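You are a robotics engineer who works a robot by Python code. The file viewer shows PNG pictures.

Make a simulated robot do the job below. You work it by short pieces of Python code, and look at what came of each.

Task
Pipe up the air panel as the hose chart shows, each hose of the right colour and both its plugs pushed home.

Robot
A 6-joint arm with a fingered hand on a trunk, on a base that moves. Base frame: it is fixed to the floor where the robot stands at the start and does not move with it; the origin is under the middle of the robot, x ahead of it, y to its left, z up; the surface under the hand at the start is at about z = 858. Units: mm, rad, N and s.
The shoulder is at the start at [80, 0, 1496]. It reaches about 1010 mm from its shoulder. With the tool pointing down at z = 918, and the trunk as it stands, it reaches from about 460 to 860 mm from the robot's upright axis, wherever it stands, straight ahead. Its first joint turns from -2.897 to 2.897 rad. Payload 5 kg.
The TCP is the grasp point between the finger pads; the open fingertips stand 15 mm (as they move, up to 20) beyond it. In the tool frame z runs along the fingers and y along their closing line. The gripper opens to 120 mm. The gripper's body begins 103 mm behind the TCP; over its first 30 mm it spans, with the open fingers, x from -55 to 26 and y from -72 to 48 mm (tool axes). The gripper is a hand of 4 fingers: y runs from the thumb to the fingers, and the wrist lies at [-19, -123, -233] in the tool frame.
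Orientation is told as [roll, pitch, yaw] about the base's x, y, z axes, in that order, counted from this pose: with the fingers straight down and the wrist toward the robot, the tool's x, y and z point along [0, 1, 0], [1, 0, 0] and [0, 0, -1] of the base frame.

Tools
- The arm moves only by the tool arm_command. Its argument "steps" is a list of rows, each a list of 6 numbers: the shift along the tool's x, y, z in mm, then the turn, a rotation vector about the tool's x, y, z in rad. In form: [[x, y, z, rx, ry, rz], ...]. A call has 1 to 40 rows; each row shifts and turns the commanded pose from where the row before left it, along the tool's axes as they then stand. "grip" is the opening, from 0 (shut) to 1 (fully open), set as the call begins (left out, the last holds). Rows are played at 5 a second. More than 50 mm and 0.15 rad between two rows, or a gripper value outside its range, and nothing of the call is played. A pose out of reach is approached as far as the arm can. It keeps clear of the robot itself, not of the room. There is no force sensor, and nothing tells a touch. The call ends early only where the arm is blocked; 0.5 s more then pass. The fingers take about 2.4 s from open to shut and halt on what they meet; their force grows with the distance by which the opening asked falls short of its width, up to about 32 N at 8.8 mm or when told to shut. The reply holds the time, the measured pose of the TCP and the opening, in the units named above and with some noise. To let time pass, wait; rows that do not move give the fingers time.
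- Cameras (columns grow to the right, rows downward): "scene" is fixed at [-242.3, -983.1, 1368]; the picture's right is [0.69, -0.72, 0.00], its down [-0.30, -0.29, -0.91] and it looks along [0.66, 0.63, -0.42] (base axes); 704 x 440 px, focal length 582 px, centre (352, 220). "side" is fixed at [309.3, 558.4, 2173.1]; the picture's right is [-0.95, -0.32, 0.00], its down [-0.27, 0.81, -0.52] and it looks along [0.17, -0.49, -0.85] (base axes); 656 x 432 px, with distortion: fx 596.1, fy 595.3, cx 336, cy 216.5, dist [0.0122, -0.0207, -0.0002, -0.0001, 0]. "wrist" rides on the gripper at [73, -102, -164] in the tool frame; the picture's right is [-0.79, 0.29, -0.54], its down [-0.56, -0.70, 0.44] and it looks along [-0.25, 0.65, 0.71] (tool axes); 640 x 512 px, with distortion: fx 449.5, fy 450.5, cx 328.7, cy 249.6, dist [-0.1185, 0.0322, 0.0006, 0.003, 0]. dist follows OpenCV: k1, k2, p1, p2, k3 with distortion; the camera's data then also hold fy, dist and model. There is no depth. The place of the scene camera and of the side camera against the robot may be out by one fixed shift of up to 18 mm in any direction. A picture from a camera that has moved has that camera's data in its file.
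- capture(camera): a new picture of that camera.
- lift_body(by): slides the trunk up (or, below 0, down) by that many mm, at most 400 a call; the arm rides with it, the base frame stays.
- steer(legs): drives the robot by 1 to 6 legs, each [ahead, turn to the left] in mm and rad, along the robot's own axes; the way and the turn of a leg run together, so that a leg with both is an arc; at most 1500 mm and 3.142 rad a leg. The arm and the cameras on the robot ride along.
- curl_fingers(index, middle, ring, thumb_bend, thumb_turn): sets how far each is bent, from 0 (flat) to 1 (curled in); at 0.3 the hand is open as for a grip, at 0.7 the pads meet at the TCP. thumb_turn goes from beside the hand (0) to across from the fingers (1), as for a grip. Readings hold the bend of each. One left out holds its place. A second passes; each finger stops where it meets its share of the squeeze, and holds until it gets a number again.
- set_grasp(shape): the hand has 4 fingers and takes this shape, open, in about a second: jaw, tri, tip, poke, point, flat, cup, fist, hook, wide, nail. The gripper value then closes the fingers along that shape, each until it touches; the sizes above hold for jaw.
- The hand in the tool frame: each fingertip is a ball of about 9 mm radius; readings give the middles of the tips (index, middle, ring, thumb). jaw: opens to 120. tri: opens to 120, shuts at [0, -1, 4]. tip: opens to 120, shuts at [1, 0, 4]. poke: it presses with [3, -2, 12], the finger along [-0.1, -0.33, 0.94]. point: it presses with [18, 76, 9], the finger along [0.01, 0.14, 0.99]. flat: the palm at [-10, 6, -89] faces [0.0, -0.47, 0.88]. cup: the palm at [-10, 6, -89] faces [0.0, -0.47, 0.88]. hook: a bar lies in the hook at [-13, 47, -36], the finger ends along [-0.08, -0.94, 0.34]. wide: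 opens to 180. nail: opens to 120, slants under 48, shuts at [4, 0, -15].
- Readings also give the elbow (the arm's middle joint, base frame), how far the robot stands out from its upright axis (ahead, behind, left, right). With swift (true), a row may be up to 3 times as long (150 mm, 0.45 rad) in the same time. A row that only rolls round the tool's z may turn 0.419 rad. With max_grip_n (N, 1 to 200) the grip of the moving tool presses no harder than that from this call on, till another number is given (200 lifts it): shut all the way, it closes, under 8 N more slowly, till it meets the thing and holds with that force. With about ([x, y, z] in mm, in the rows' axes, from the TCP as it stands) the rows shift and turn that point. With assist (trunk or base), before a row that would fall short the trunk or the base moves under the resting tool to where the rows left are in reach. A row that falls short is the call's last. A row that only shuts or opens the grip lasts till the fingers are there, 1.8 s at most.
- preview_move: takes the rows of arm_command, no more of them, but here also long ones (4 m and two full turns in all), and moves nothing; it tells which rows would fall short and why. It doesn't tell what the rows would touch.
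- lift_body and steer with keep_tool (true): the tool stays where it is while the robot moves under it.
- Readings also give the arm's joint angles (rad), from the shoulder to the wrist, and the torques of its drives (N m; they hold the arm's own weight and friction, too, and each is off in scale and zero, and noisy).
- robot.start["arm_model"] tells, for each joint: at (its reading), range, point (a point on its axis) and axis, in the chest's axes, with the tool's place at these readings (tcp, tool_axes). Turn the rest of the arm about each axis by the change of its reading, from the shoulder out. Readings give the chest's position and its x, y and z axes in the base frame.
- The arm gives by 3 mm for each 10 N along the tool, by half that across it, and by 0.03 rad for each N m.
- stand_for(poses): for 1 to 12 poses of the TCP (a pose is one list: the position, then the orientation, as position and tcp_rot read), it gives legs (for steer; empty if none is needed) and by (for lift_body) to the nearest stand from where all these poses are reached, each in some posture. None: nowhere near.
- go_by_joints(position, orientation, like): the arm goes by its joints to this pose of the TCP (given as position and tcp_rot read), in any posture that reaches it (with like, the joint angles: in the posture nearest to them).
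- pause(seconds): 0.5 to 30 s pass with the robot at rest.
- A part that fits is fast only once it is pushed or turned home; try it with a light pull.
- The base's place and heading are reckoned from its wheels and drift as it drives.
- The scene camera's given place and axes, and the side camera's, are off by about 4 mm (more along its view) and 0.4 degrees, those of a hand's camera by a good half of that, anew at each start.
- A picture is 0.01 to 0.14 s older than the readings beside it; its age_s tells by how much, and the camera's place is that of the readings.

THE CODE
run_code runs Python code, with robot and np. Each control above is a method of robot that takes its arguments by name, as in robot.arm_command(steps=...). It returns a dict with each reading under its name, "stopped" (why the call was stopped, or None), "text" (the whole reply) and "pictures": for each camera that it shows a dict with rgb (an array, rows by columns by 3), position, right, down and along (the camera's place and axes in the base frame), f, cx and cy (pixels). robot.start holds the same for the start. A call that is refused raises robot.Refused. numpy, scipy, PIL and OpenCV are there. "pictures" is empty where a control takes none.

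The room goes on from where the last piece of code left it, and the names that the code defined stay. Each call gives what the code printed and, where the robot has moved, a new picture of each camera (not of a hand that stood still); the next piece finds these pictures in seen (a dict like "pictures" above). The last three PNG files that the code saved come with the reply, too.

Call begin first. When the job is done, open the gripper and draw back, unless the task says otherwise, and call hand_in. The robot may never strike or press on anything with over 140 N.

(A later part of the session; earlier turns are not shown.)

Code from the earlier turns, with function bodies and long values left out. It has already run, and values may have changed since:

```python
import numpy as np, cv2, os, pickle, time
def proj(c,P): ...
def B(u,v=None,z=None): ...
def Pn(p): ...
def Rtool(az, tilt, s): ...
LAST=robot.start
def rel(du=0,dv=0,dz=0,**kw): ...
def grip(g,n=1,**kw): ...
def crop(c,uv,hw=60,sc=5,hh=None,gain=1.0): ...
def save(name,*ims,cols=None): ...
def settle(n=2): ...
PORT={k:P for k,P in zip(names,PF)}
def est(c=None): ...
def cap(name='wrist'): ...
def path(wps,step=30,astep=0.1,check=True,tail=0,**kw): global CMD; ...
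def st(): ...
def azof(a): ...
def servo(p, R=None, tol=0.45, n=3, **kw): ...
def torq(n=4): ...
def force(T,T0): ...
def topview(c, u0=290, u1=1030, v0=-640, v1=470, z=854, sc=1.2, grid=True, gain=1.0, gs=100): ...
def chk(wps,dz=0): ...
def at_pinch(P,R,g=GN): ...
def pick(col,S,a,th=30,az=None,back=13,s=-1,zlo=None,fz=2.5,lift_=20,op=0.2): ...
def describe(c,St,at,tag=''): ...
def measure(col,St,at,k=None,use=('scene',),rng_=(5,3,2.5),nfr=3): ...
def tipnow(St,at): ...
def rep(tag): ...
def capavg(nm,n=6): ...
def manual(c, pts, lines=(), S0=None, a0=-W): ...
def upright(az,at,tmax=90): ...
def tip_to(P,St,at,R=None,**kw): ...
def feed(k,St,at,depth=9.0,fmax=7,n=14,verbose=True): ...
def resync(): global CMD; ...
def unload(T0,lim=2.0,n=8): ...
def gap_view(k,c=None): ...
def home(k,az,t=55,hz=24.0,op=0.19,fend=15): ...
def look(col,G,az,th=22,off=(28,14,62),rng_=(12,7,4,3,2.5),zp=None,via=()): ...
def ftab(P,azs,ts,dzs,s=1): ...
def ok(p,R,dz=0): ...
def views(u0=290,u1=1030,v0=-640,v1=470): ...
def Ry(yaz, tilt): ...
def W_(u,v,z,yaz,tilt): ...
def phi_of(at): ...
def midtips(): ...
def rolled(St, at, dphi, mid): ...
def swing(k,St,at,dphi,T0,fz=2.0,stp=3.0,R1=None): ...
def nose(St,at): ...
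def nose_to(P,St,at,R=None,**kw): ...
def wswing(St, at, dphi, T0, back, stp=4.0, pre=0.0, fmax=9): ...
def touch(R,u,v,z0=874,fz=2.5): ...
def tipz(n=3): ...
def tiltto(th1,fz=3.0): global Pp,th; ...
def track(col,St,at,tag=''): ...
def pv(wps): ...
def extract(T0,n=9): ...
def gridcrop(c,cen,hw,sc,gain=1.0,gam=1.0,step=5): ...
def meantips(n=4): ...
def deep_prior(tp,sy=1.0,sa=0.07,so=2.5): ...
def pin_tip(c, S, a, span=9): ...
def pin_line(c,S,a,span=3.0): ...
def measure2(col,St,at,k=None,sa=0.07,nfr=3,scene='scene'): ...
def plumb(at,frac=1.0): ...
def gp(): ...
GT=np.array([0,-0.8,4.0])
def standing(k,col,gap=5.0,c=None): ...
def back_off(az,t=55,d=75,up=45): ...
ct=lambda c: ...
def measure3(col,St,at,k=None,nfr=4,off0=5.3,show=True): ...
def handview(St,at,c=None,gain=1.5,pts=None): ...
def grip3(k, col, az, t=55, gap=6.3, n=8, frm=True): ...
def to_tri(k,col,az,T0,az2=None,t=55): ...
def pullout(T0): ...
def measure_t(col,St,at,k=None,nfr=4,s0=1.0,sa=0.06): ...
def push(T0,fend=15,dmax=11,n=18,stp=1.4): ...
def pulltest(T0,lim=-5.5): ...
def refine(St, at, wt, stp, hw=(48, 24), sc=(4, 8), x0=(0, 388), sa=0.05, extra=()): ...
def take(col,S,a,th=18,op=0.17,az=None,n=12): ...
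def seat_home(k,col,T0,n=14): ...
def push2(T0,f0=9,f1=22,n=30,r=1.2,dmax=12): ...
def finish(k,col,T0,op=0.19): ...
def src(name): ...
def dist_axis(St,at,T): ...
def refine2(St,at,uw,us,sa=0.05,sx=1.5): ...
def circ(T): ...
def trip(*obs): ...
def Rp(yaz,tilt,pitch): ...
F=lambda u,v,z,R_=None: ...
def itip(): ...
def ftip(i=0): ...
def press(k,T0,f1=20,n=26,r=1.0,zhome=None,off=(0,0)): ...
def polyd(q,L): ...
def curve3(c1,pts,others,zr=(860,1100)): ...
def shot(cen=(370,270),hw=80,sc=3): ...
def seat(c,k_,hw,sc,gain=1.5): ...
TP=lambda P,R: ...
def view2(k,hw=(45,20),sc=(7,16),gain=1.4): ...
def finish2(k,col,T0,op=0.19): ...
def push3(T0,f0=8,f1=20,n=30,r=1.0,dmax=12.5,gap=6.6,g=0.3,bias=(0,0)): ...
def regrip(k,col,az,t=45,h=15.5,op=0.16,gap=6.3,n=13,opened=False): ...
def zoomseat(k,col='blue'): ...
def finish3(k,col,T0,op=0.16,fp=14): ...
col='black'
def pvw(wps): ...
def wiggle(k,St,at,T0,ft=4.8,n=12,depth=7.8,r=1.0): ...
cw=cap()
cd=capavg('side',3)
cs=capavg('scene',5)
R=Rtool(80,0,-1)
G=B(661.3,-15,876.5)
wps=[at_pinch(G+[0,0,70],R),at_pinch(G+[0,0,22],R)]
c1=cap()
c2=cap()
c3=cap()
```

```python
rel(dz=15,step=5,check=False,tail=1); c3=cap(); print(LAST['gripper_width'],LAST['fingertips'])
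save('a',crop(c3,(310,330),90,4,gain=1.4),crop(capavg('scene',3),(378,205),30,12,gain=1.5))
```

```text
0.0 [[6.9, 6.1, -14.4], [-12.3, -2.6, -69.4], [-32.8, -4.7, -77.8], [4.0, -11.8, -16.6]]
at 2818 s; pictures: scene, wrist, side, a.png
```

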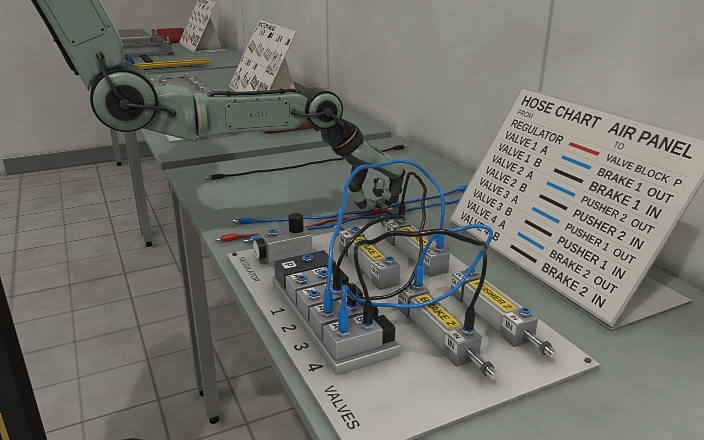

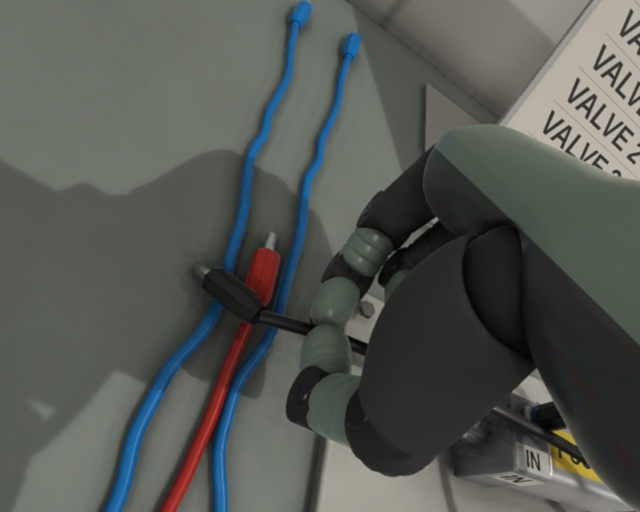

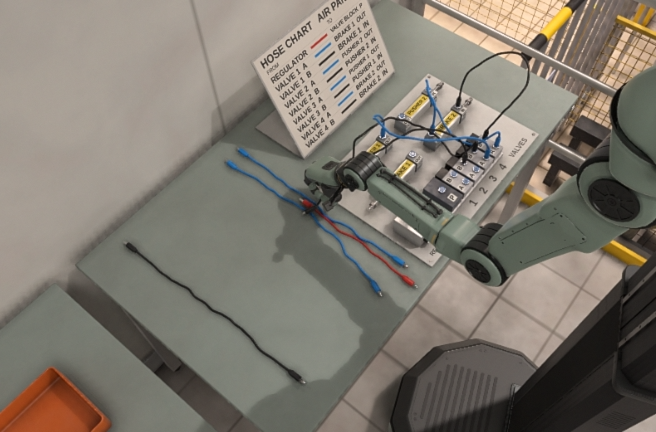

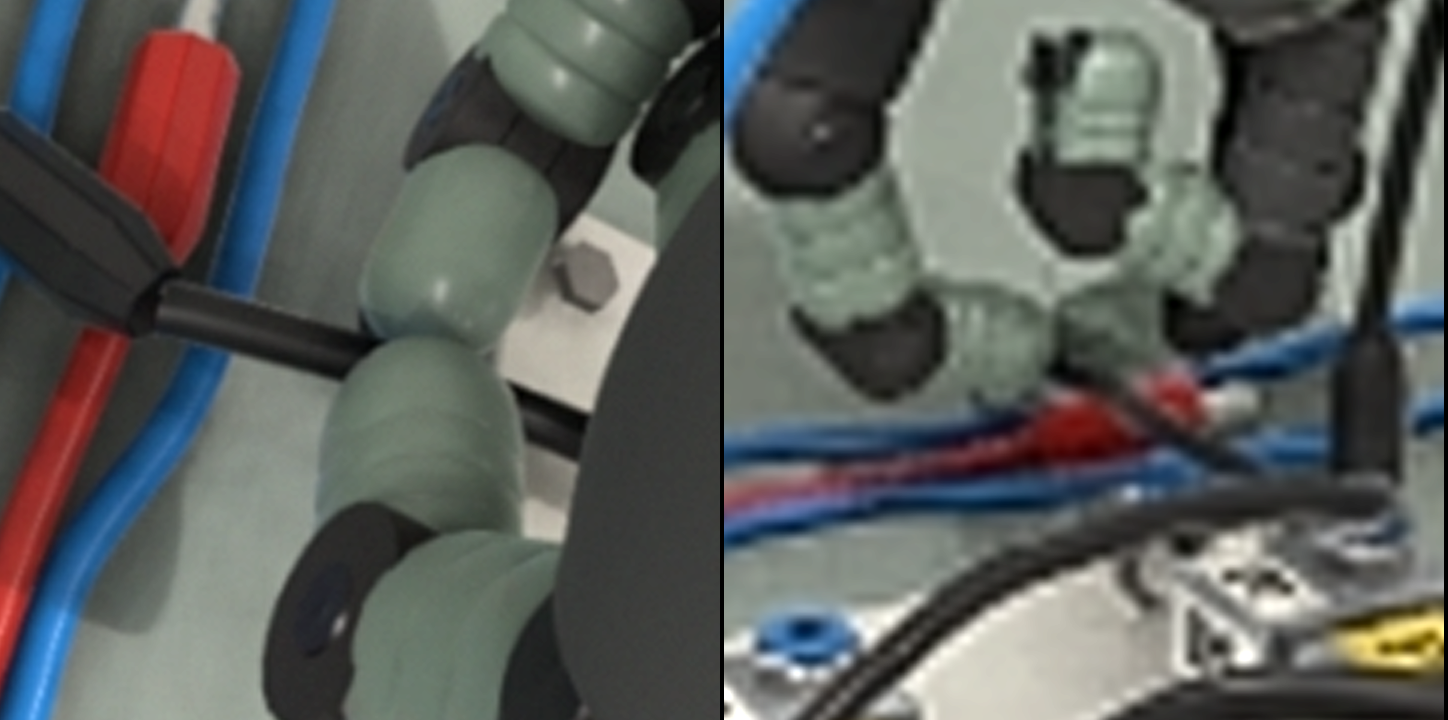

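```python
R=Rtool(77,0,-1); wps=[at_pinch(B(655,-12,928),R),at_pinch(B(590,45,928),R),at_pinch(B(550,95,925),R)]
print(pvw(wps+[at_pinch(B(540,52,872),R)])); T0=torq(3); ims=[]
for w in wps:
    path([w],step=15,tail=1); ims.append(crop(cap(),(280,330),90,3,gain=1.4)); print(force(torq(2),T0))
save('a',*ims)
```

```text
ok
[ 0.57  0.15 -0.42]
[0.4  0.94 0.89]
[-0.22  1.04  1.68]
at 2826 s; pictures: scene, wrist, side, a.png
```

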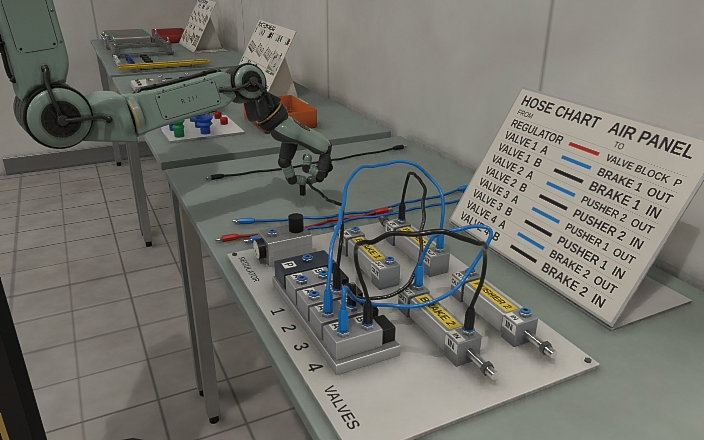

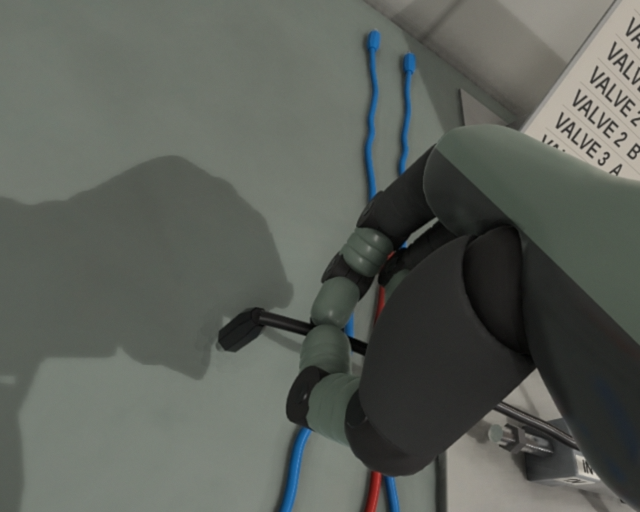

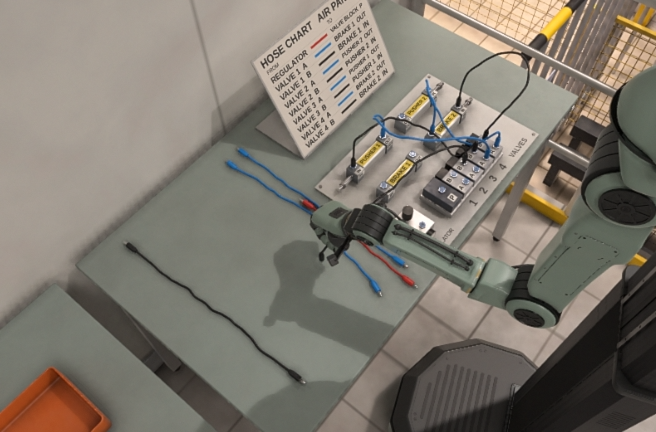

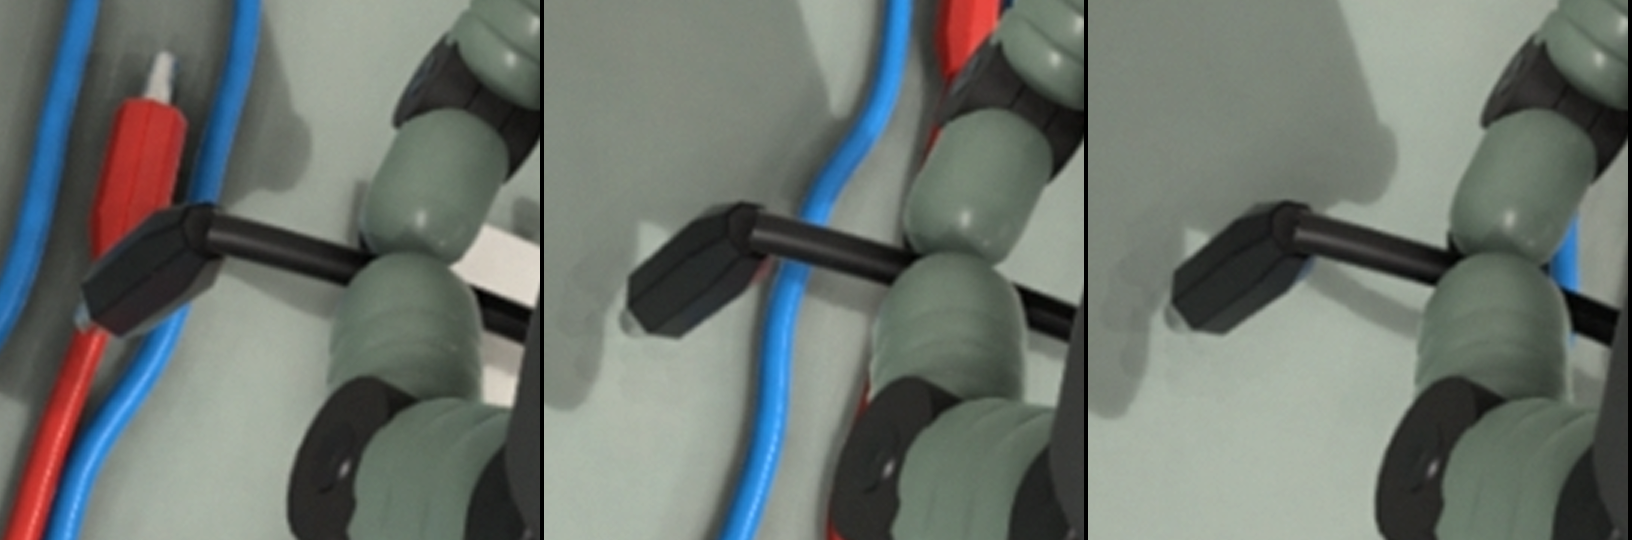

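```python
ims=[]
for w in [(553,114,918),(552,110,906),(549,97,901),(546,84,890),(544,74,876),(543,70,869)]:
    path([at_pinch(B(*w),R)],step=6,check=False,tail=1); ims.append(crop(cap(),(270,320),80,2,gain=1.4))
print(force(torq(2),T0))
save('a',*ims)
```

```text
[0.99 1.45 0.37]
at 2833 s; pictures: scene, wrist, side, a.png
```

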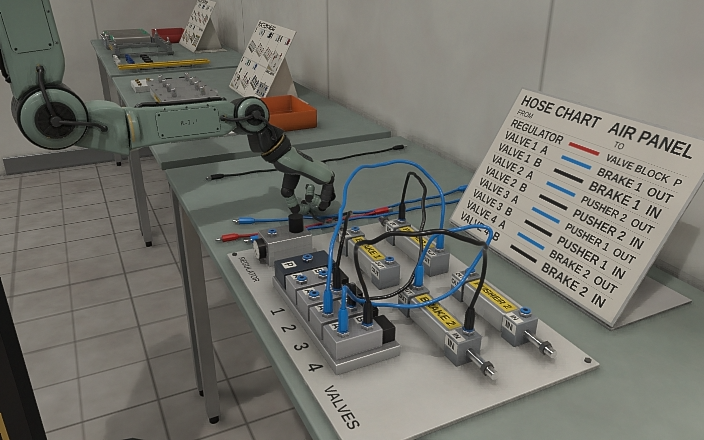

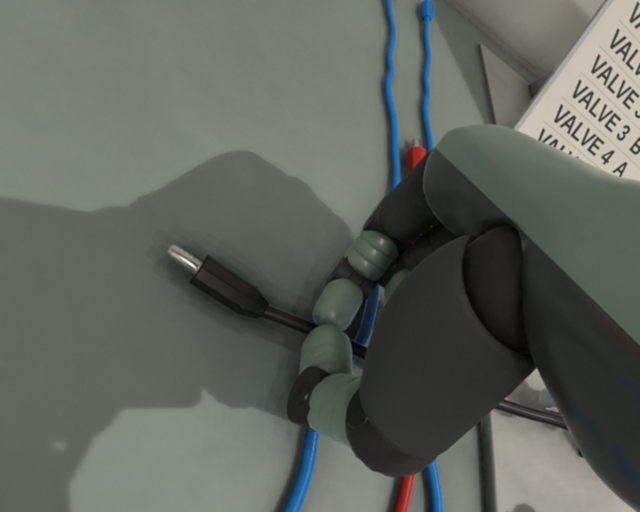

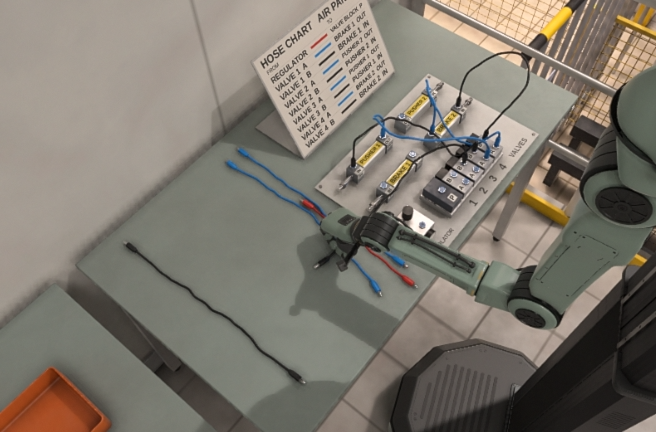

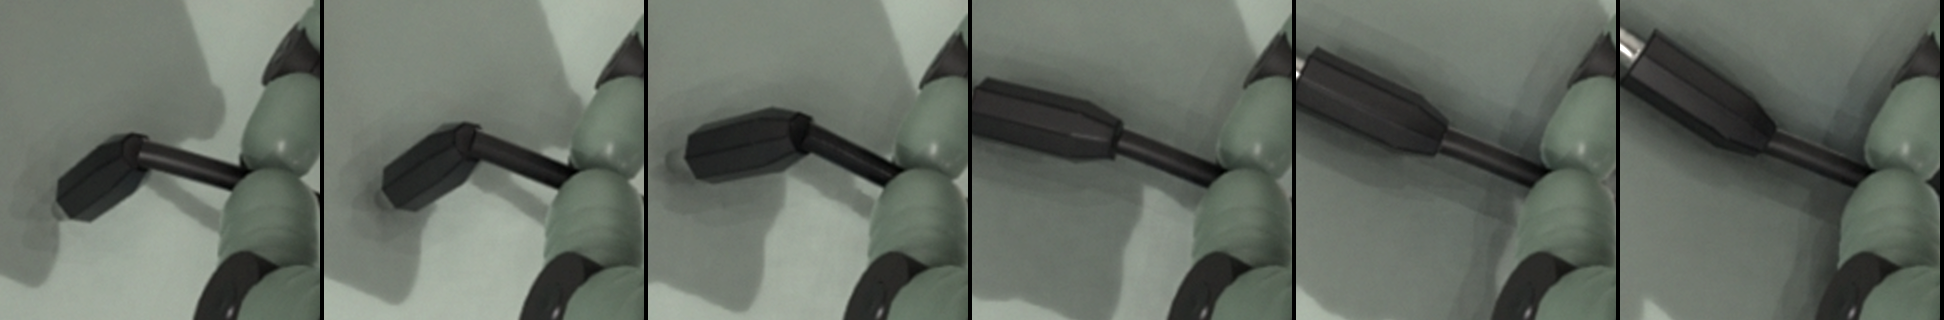

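```python
grip(0.18,max_grip_n=200); settle(1); rel(dz=40,step=10,tail=1)
cw=cap(); save('b',topview(cw,u0=470,u1=650,v0=-20,v1=200,sc=2.5,gain=1.3,gs=50))
```

```text
at 2836 s; pictures: scene, wrist, side, b.png
```

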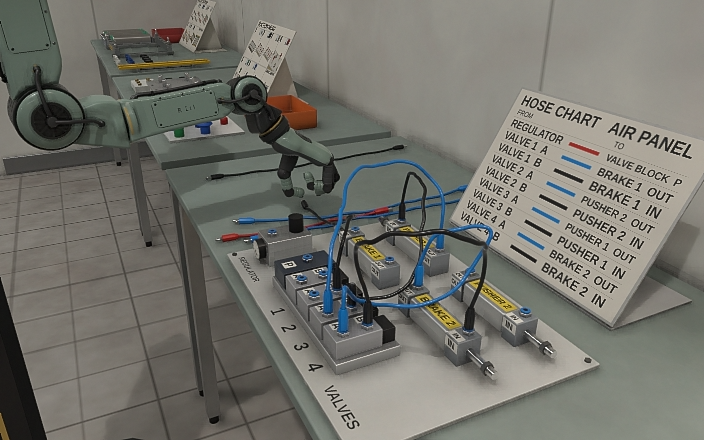

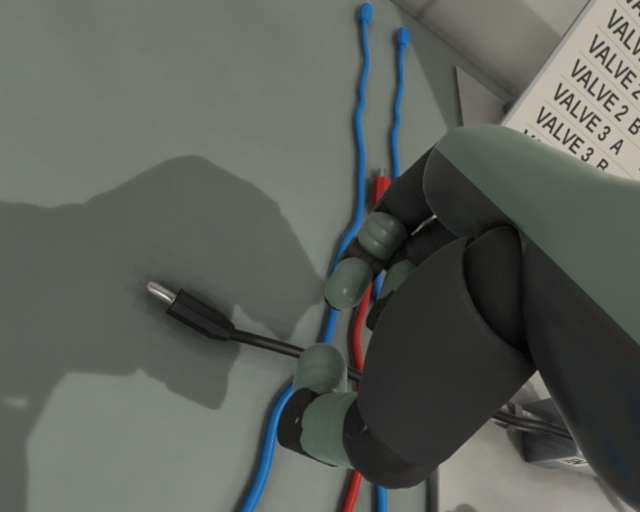

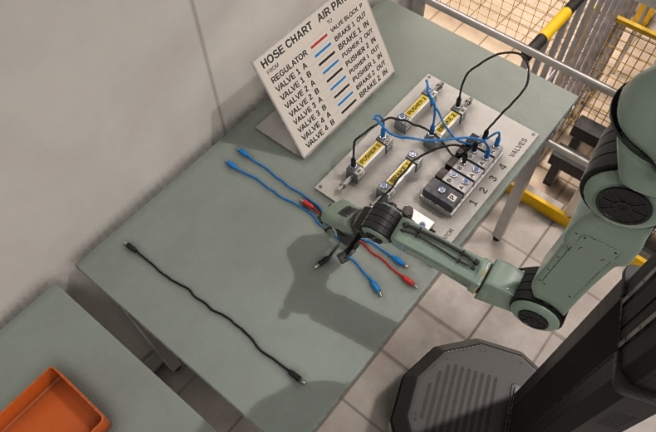

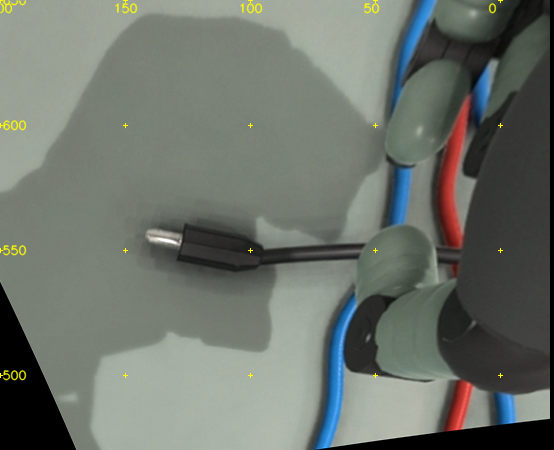

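```python
S,a,im,c=look(col,B(551,113,856.5),81,th=16)
St,at,ims=take(col,S,a,th=16); save('a',im,*ims)
```

```text
sim err 0.0 margin 0.77 jump 0.15 [ 0.28 -0.07  1.54  0.11 -0.78  0.27]
plug [552.04 128.55 856.33] 79.2 74 74 0.32
down: pinch-plug [ 0.32 -0.47  7.9 ] F [-2.12 -0.34  2.85]
w 6.4 F [-0.48 -0.08  2.34]
 t2850.1 n52 rms0.38 S [15.64 -3.44 -2.08] phi 18.2 yaw -1.8 grip 15.2 off [-2.73 -0.72  8.25] w 4.5
at 2850 s; pictures: scene, wrist, side, a.png
```

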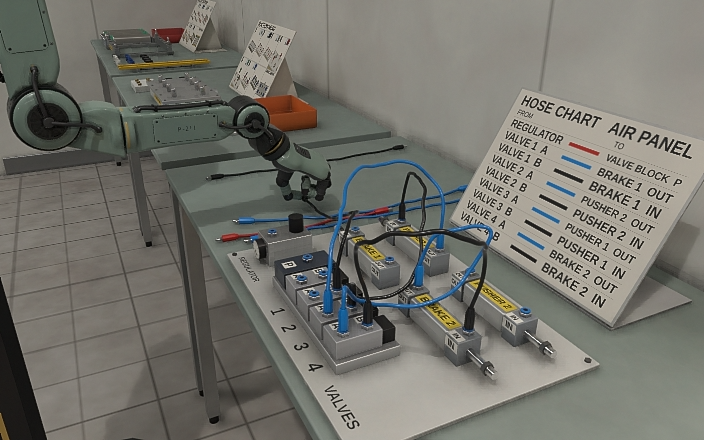

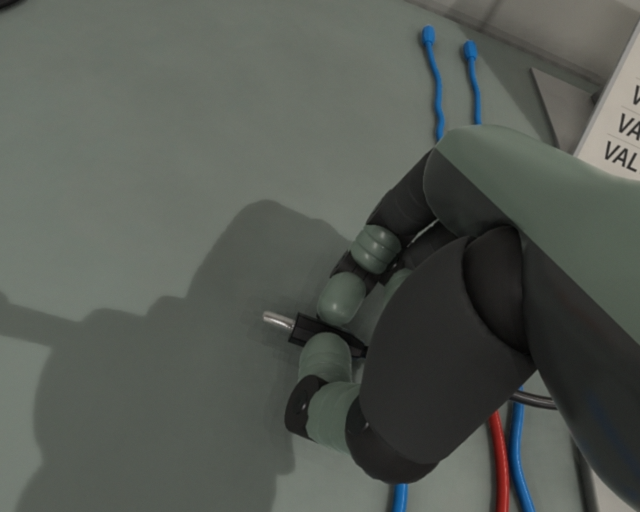

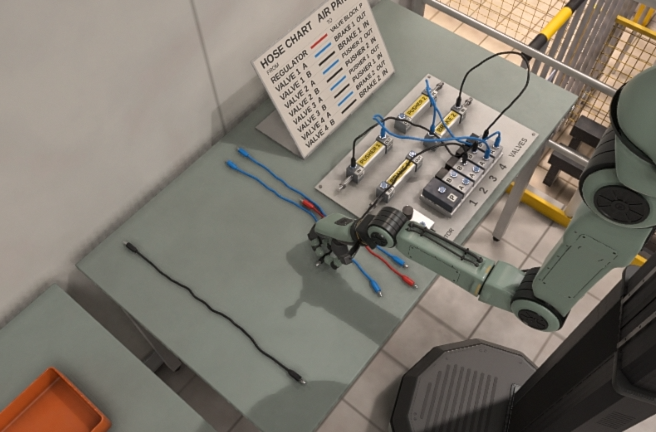

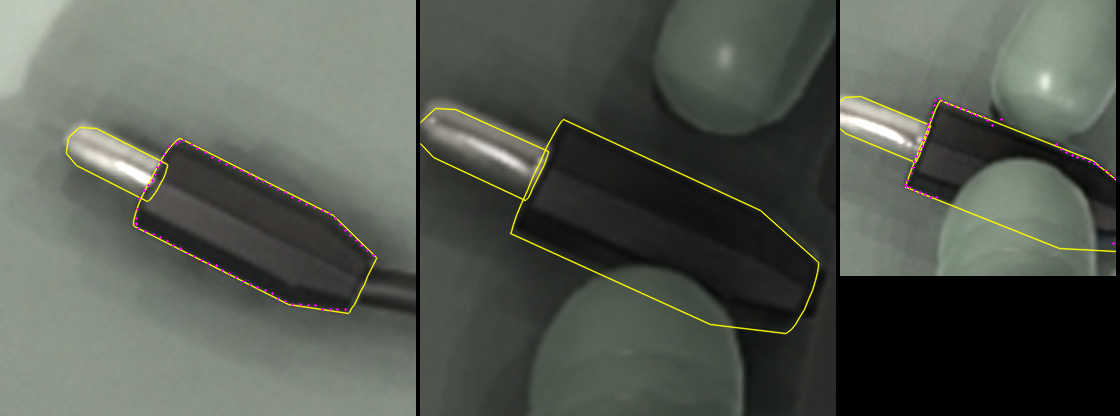

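```python
rel(dz=-19,step=6,check=False,tail=1); grip(0.17,max_grip_n=200); settle(1); rel(dz=30,step=10,check=False)
S,a,im,c=look(col,S-a*15,azof(a),th=10)
ims=pick(col,S,a,th=10,back=15.5,op=0.17,fz=3.5); grip(0,max_grip_n=12)
St,at=rolled(np.array([18.5,-2.7,-9.0]),np.array([1,-0.035,0.]),8,midtips()); St,at,im2=track(col,St,at)
save('a',im,*ims,im2)
```

```text
sim err 0.0 margin 0.73 jump 0.10 [ 0.21 -0.07  1.56 -0.09 -0.83  0.43]
plug [548.97 129.55 856.34] 85.2 75 75 0.31
down: pinch-plug [0.14 0.8  4.05] F [-0.54  0.12  3.69]
w 9.4 F [-1.55 -0.51  3.51]
 t2872.3 n48 rms0.42 S [16.7  -2.08 -9.76] phi 9.6 yaw -2.1 grip 13.2 off [-0.68 -0.34  3.95] w 8.2
at 2872 s; pictures: scene, wrist, side, a.png
```

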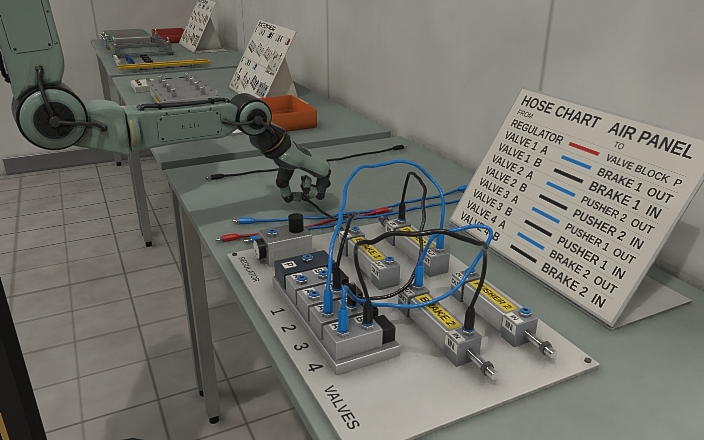

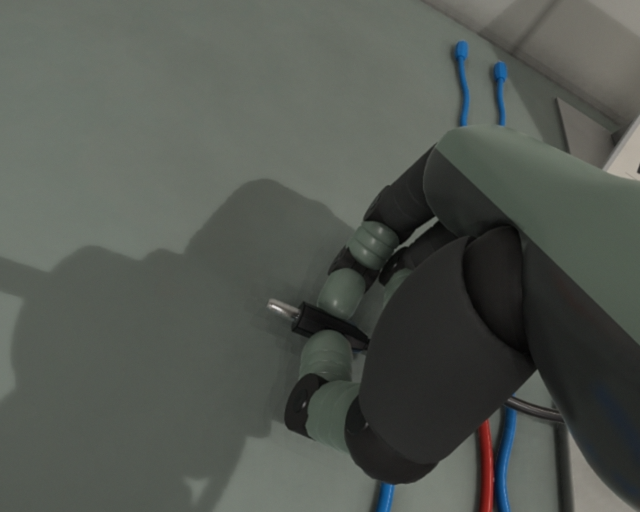

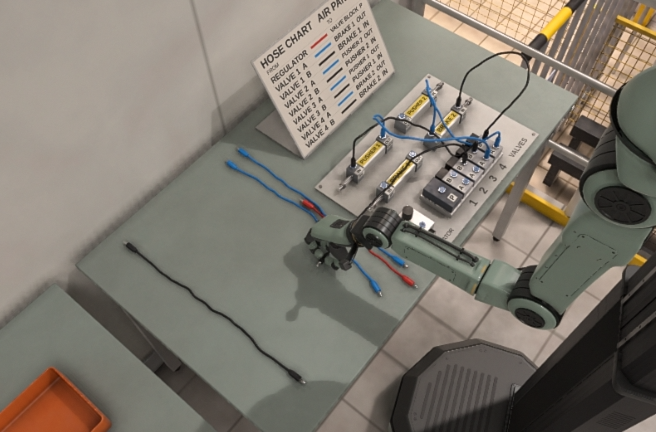

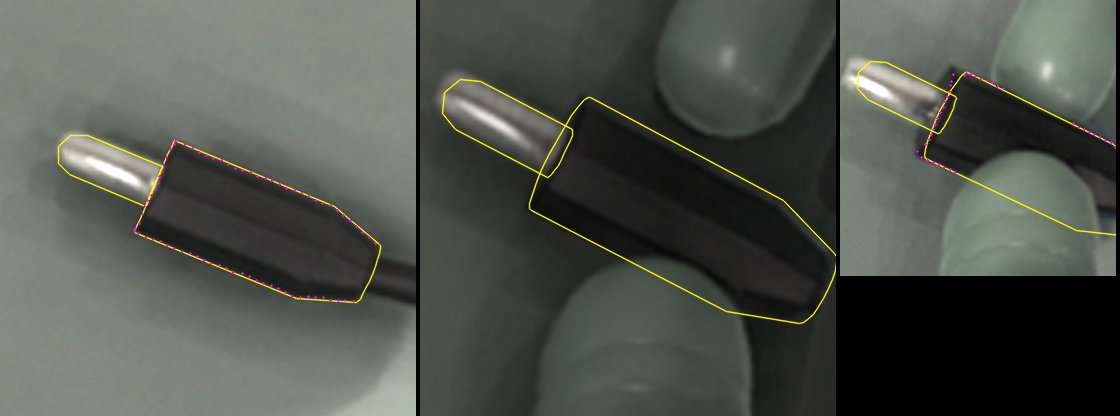

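```python
St=St+at*1.5
wps=[W_(555,100,925,-5,5),W_(565,55,958,-8,32),W_(568,-5,978,-8,56),W_(560,-65,982,-3,74)]
print(pvw(wps)); ims=[]; sc=[]
for w in wps:
    path([w],step=25,astep=0.1); St,at,im=track(col,St,at); ims.append(im); sc.append(crop(cap('scene'),(350,200),100,2.2,gain=1.3))
    if LAST['gripper_width']<3.0 or abs(np.degrees(np.arctan2(at[2],at[0]))-8)>20: print('grip bad'); break
save('a',*ims); save('b',*sc)
```

```text
ok
 t2873.4 n52 rms0.43 S [18.71 -2.34 -9.44] phi 10.9 yaw -2.9 grip 15.4 off [-0.71 -0.32  3.58] w 7.8
 t2874.9 n51 rms0.43 S [18.67 -2.3  -9.34] phi 10.4 yaw -2.6 grip 15.3 off [-0.72 -0.34  3.81] w 7.8
 t2876.5 n50 rms0.45 S [18.45 -2.21 -8.81] phi 8.0 yaw -2.2 grip 15.6 off [-0.71 -0.36  4.99] w 6.1
 t2877.8 n50 rms0.36 S [18.41 -2.36 -8.91] phi 8.0 yaw -2.5 grip 15.6 off [-0.71 -0.44  4.89] w 6.1
at 2878 s; pictures: scene, wrist, side, a.png, b.png
```

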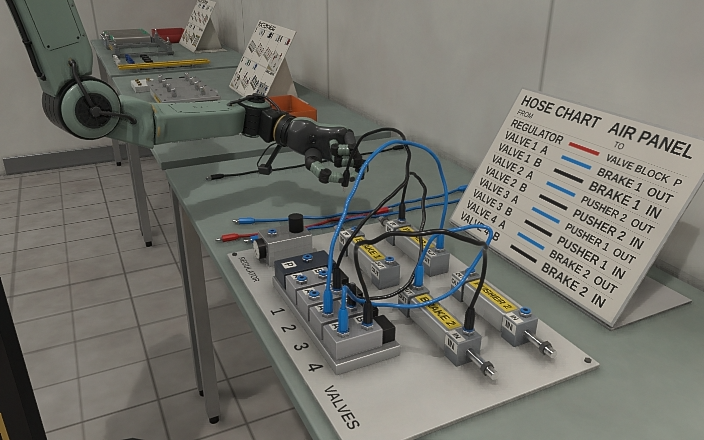

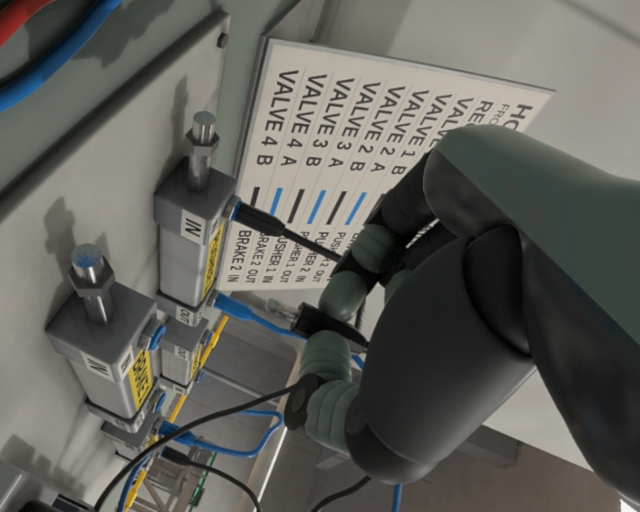

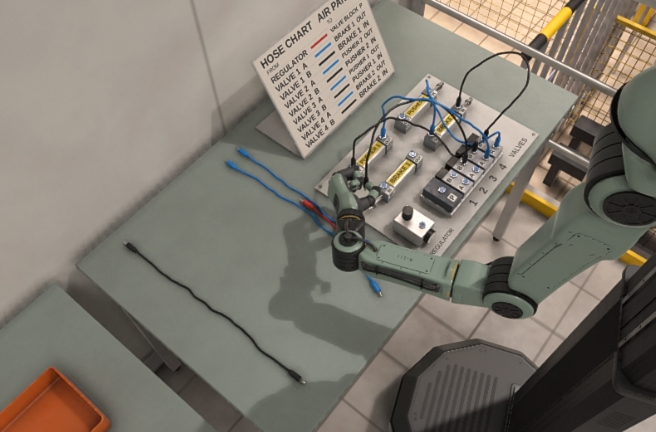

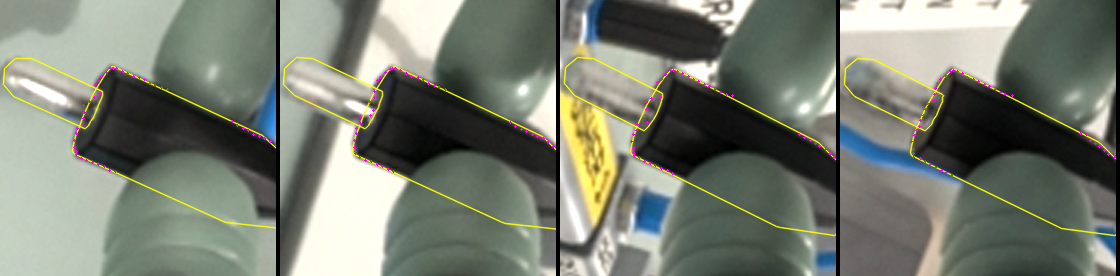

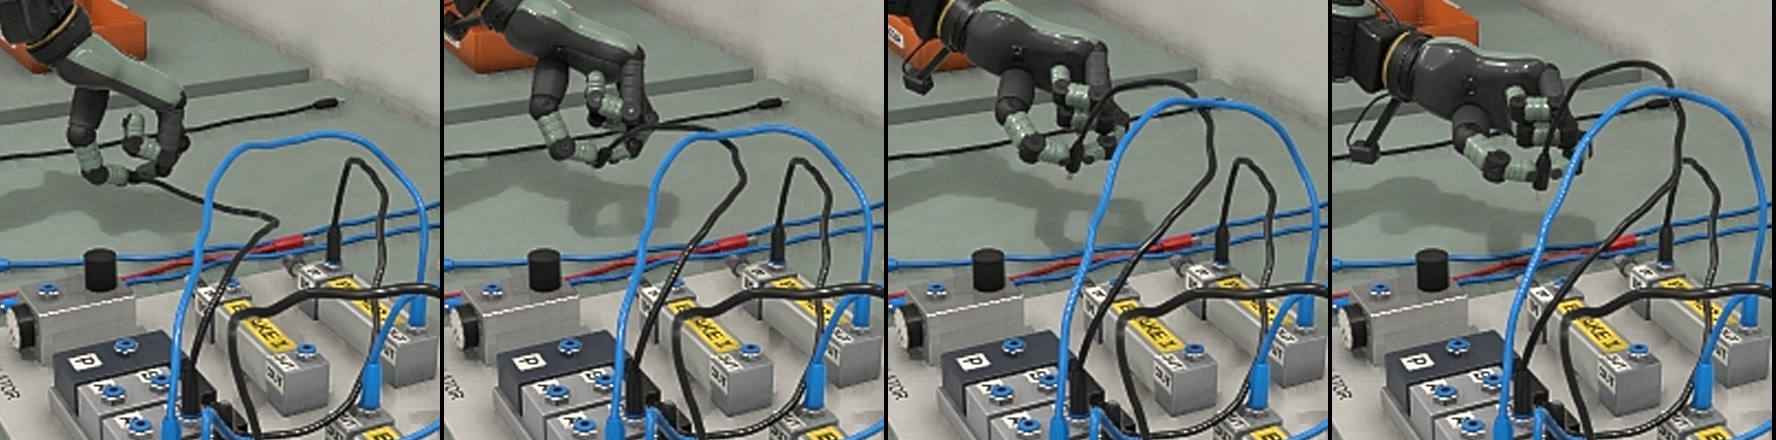

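```python
k='B1IN'; az=-90; R=upright(az,at,84)
wps=[TP(PORT[k]+B(2,15,42),R),TP(PORT[k]+[0,0,14],R)]
assert chk(wps); path(wps,step=15,astep=0.08,tail=2)
St,at,S,a,ims=measure3(col,St,at,k=k); save('a',*ims)
for az_ in (-130,-115,-100,-90):
    print(az_,[ (t_,ok(PORT['P2IN']+[0,0,20]-Rtool(az_,t_,1)@GT,Rtool(az_,t_,1)),ok(PORT['P2IN']+[0,0,20]-Rtool(az_,t_,1)@GT,Rtool(az_,t_,1),-70)) for t_ in (10,30,45)])
```

```text
sim err 0.0 margin 0.83 jump 0.11 [ 0.19  0.02  1.24 -1.65 -1.07  0.43]
m3 n48 rms0.55 lineq52(0.7) res[-0.1 -0.1 -0.2 -0.3] S [16.74 -2.8  -9.65] phi 6.0 yaw -3.2 grip 13.7 off [-0.56 -0.79  4.89] w 6.1
   tip-port [ 0.23  0.58 13.5 ] axis [-0.01  0.03 -1.  ] moved [-0.87  1.44 -0.22]
-130 [(10, '0.67', '0.93'), (30, '0.49', '0.83'), (45, '--', '0.62')]
-115 [(10, '0.68', '0.93'), (30, '0.75', '1.00'), (45, '0.65', '0.95')]
-100 [(10, '0.58', '0.87'), (30, '0.86', '1.07'), (45, '0.88', '1.12')]
-90 [(10, '0.41', '0.78'), (30, '0.87', '1.05'), (45, '0.95', '1.18')]
at 2880 s; pictures: scene, wrist, side, a.png
```

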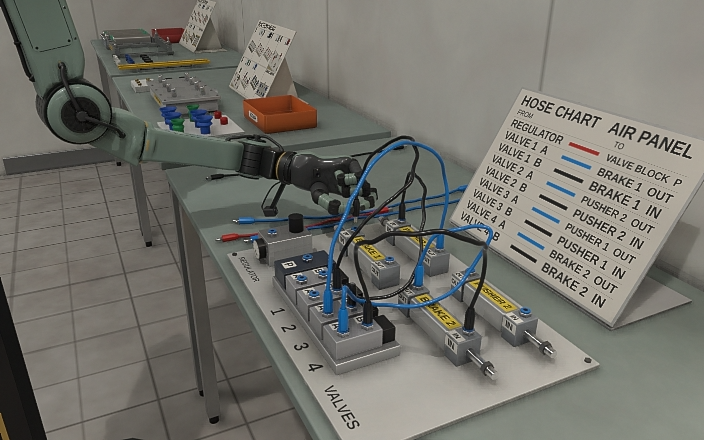

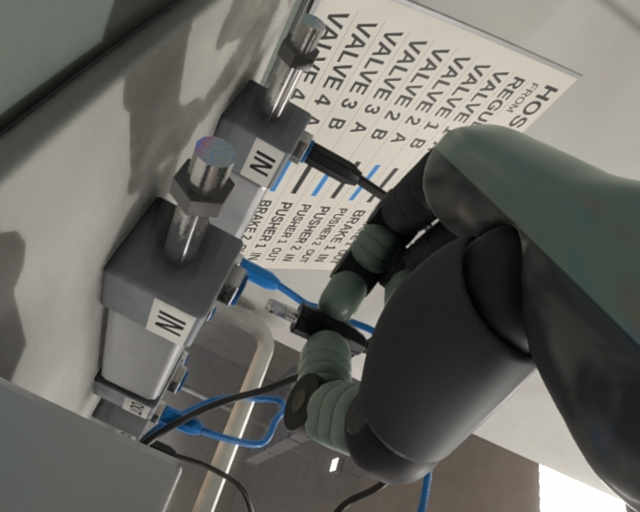

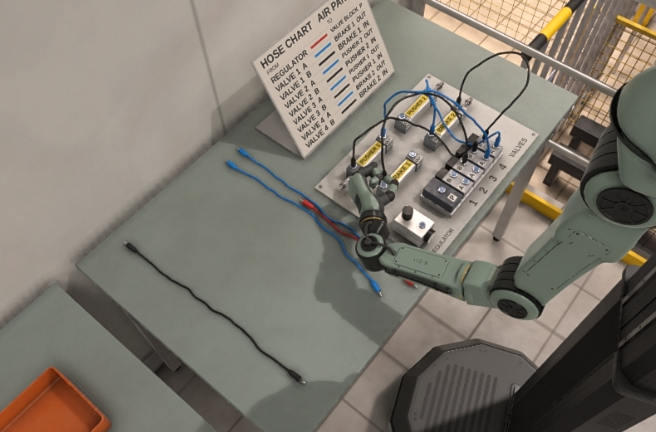

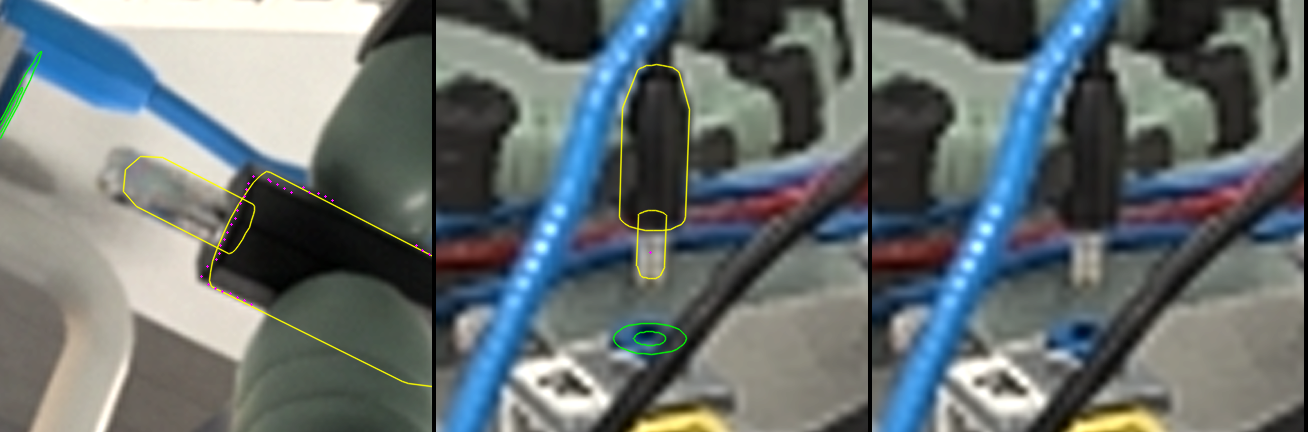

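```python
St=St+at*1.8
tip_to(PORT[k]+[0,0,4.5],St,at,plumb(at,.6),step=5,tail=2,check=False); print(Pn(tipnow(St,at)-PORT[k]))
z,f,T0=feed(k,St,at,depth=7.5,fmax=5.5)
if z>-6.8: z=wiggle(k,St,at,T0,ft=4.2,n=8,depth=7.3)
im0=gap_view(k); assert z<-6
St,at,T0,ims=to_tri(k,col,az,T0,az2=-98,t=54); save('a',im0,*ims); print(at,np.degrees(np.arctan2(at[2],at[0])))
```

```text
[-0.36 -0.14  5.42]
feed z:F 4.2:0.2 1.3:-0.1 -0.4:0.3 -1.0:0.1 -3.1:2.5 -4.3:3.4 -5.0:4.4 -7.3:3.4 -8.2:4.4 last F [ 1.59 -0.63  4.42] xy [-0.15 -0.58]
standing B1IN gap 6.4 lean [-0.01  0.02] n 72 rms 0.66
grip3 w 7.3 [[12.0, 11.7, 4.7], [-10.9, 12.3, 5.1], [-32.7, -6.4, -76.9], [0.5, -15.8, 3.2]] St [ 9.41 -0.58 11.39]
[ 0.82 -0.01  0.57] 34.9016139444612
at 2910 s; pictures: scene, wrist, side, a.png
```

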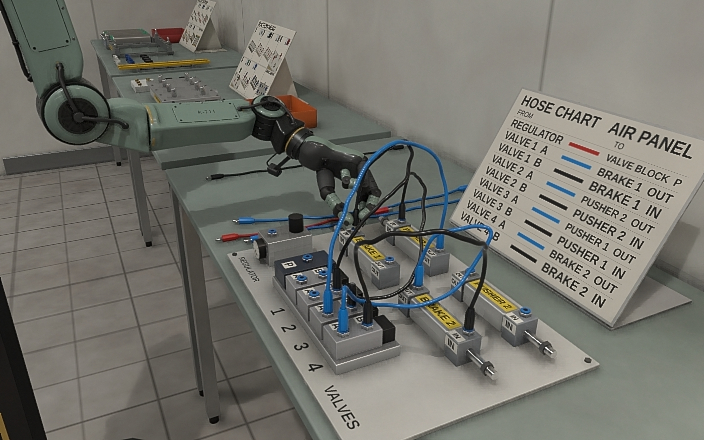

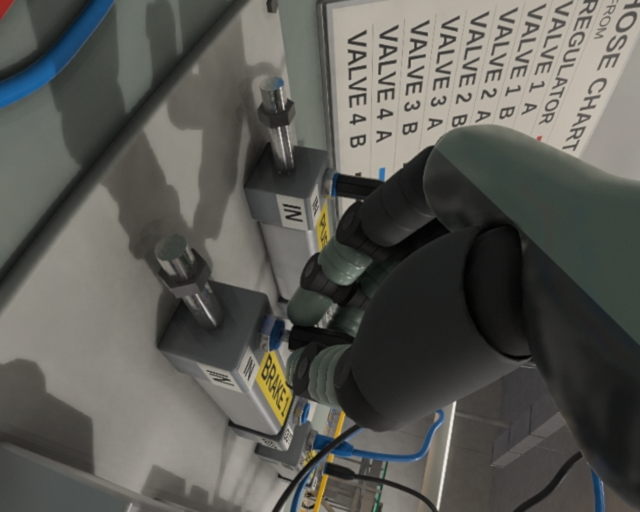

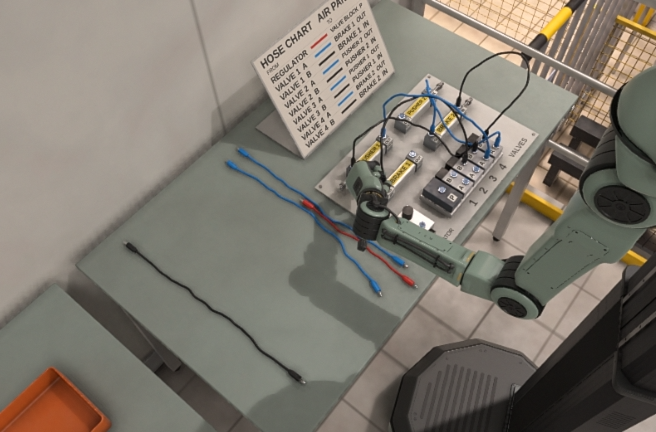

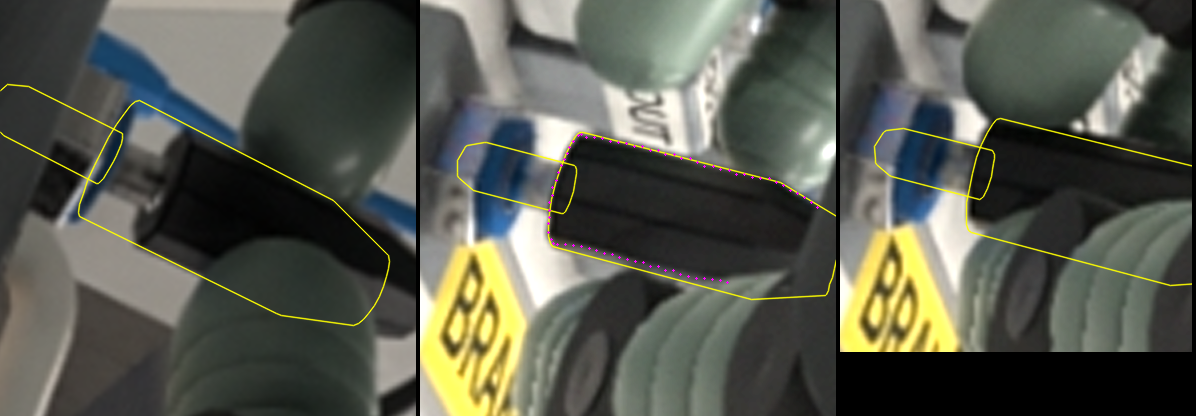

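```python
R1=Rtool(-98,52,1); R2=Rtool(-103,42,1)
wps=[TP(B(548,-130,990),R1),TP(B(545,-170,1130),R1),TP(B(600,-330,1135),R2),TP(B(690,-480,1110),R2),TP(B(695,-490,990),R2),TP(B(660,-487,935),R2)]
print(pvw(wps)); assert chk(wps)
pullout(T0); ims=[handview(St,at)]; sc=[]
for w in wps[:4]:
    path([w],step=35,astep=0.1); ims.append(handview(St,at)); print(LAST['gripper_width'],LAST['fingertips'])
save('a',*ims)
```

```text
ok
sim err 0.0 margin 0.45 jump 0.14 [ 0.96  0.67  0.72 -0.54 -0.55 -0.3 ]
out 0.5:-2.8 1.9:-4.0 3.7:-3.1 6.7:0.7 7.6:0.4 10.1:0.7
7.3 [[12.0, 11.7, 4.7], [-12.1, 12.1, 5.0], [-33.4, -5.6, -77.2], [-0.2, -14.8, 3.1]]
7.1 [[12.0, 11.7, 4.7], [-12.1, 12.1, 5.0], [-33.4, -5.6, -77.2], [-0.2, -14.8, 3.1]]
7.0 [[12.0, 11.7, 4.7], [-12.1, 12.1, 5.0], [-33.4, -5.6, -77.2], [-0.2, -14.8, 3.1]]
7.0 [[12.0, 11.7, 4.7], [-12.6, 11.4, 4.9], [-33.4, -5.6, -77.2], [-0.2, -14.8, 3.1]]
at 2924 s; pictures: scene, wrist, side, a.png
```

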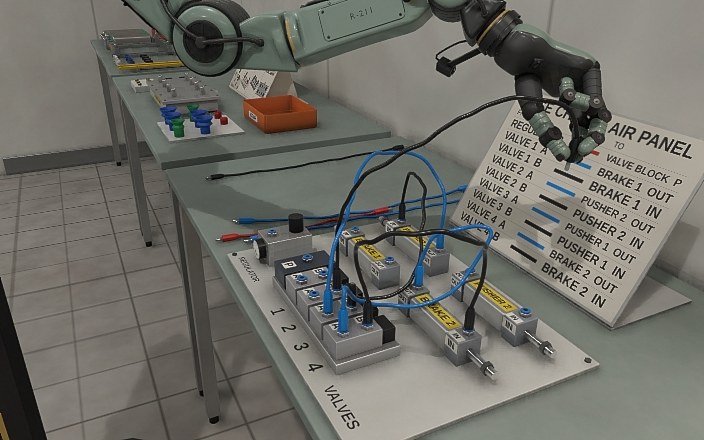

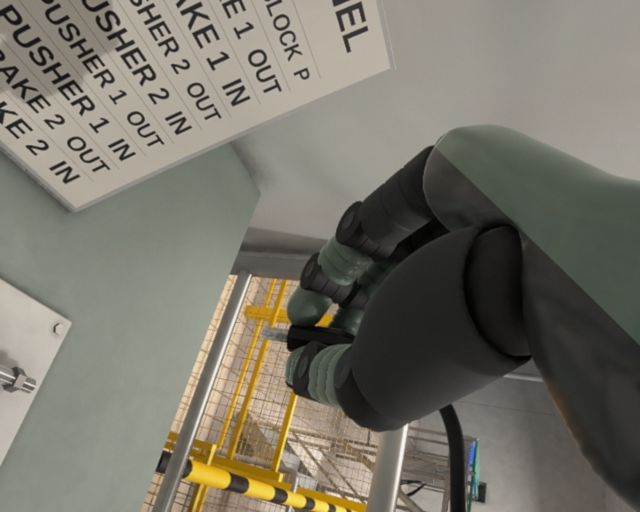

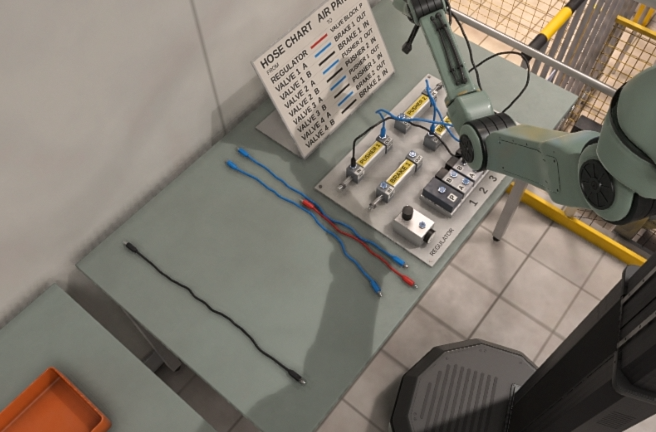

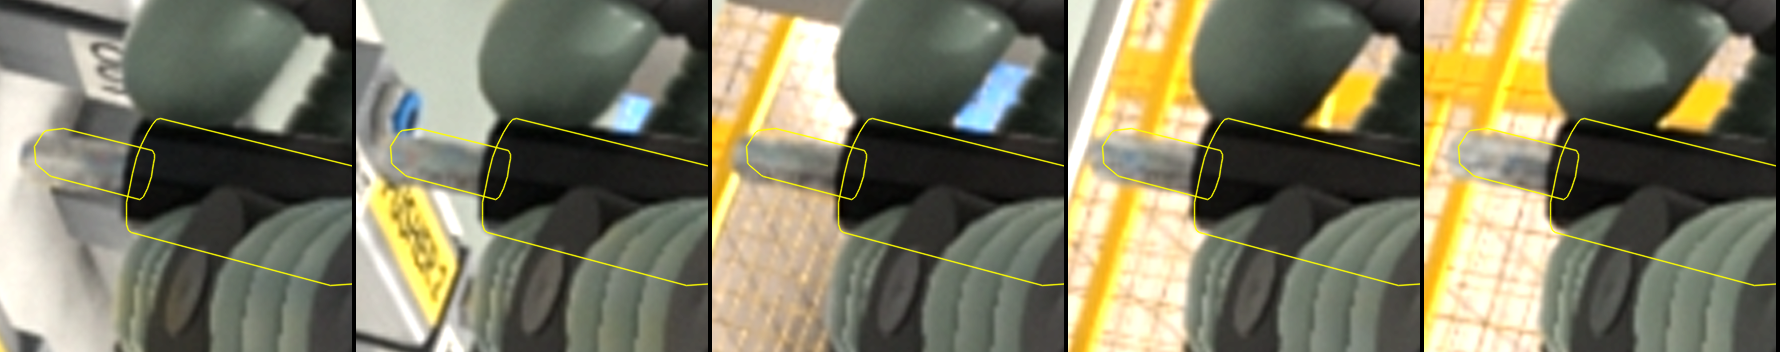

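```python
k='P2IN'; R2=Rtool(-88,48,1)
wps=[TP(B(692,-492,1040),R2),TP(B(688,-492,975),R2),TP(B(662,-488,945),R2),TP(PORT[k]+[0,0,20],R2)]
print(pvw(wps)); assert chk(wps); ims=[]; sc=[]
for w in wps:
    path([w],step=25,astep=0.1); ims.append(handview(St,at)); sc.append(crop(cap('scene'),(470,220),130,1.8,gain=1.3)); print(LAST['gripper_width'],LAST['fingertips'])
settle(1); cw=cap(); cs=capavg('scene',5); p,R=est(); cen=proj(cs,p)[0]
save('a',*sc); save('b',gridcrop(cw,(305,338),55,7,gain=1.5,gam=0.75,step=10),gridcrop(cs,(cen[0],cen[1]+3),26,15,gain=1.5,gam=0.85,step=5))
```

```text
ok
sim err 0.0 margin 0.84 jump 0.14 [ 1.03  0.53  0.89 -0.14 -0.42 -0.91]
7.0 [[12.0, 11.7, 4.7], [-12.6, 11.4, 4.9], [-33.4, -5.6, -77.2], [-0.2, -14.8, 3.1]]
7.0 [[12.0, 11.7, 4.7], [-12.6, 11.4, 4.9], [-33.4, -5.6, -77.2], [-0.2, -14.8, 3.1]]
7.0 [[12.0, 11.7, 4.7], [-12.6, 11.4, 4.9], [-33.4, -5.6, -77.2], [-0.2, -14.8, 3.1]]
7.0 [[12.0, 11.7, 4.7], [-12.6, 11.4, 4.9], [-33.4, -5.6, -77.2], [-0.2, -14.8, 3.1]]
at 2928 s; pictures: scene, wrist, side, a.png, b.png
```

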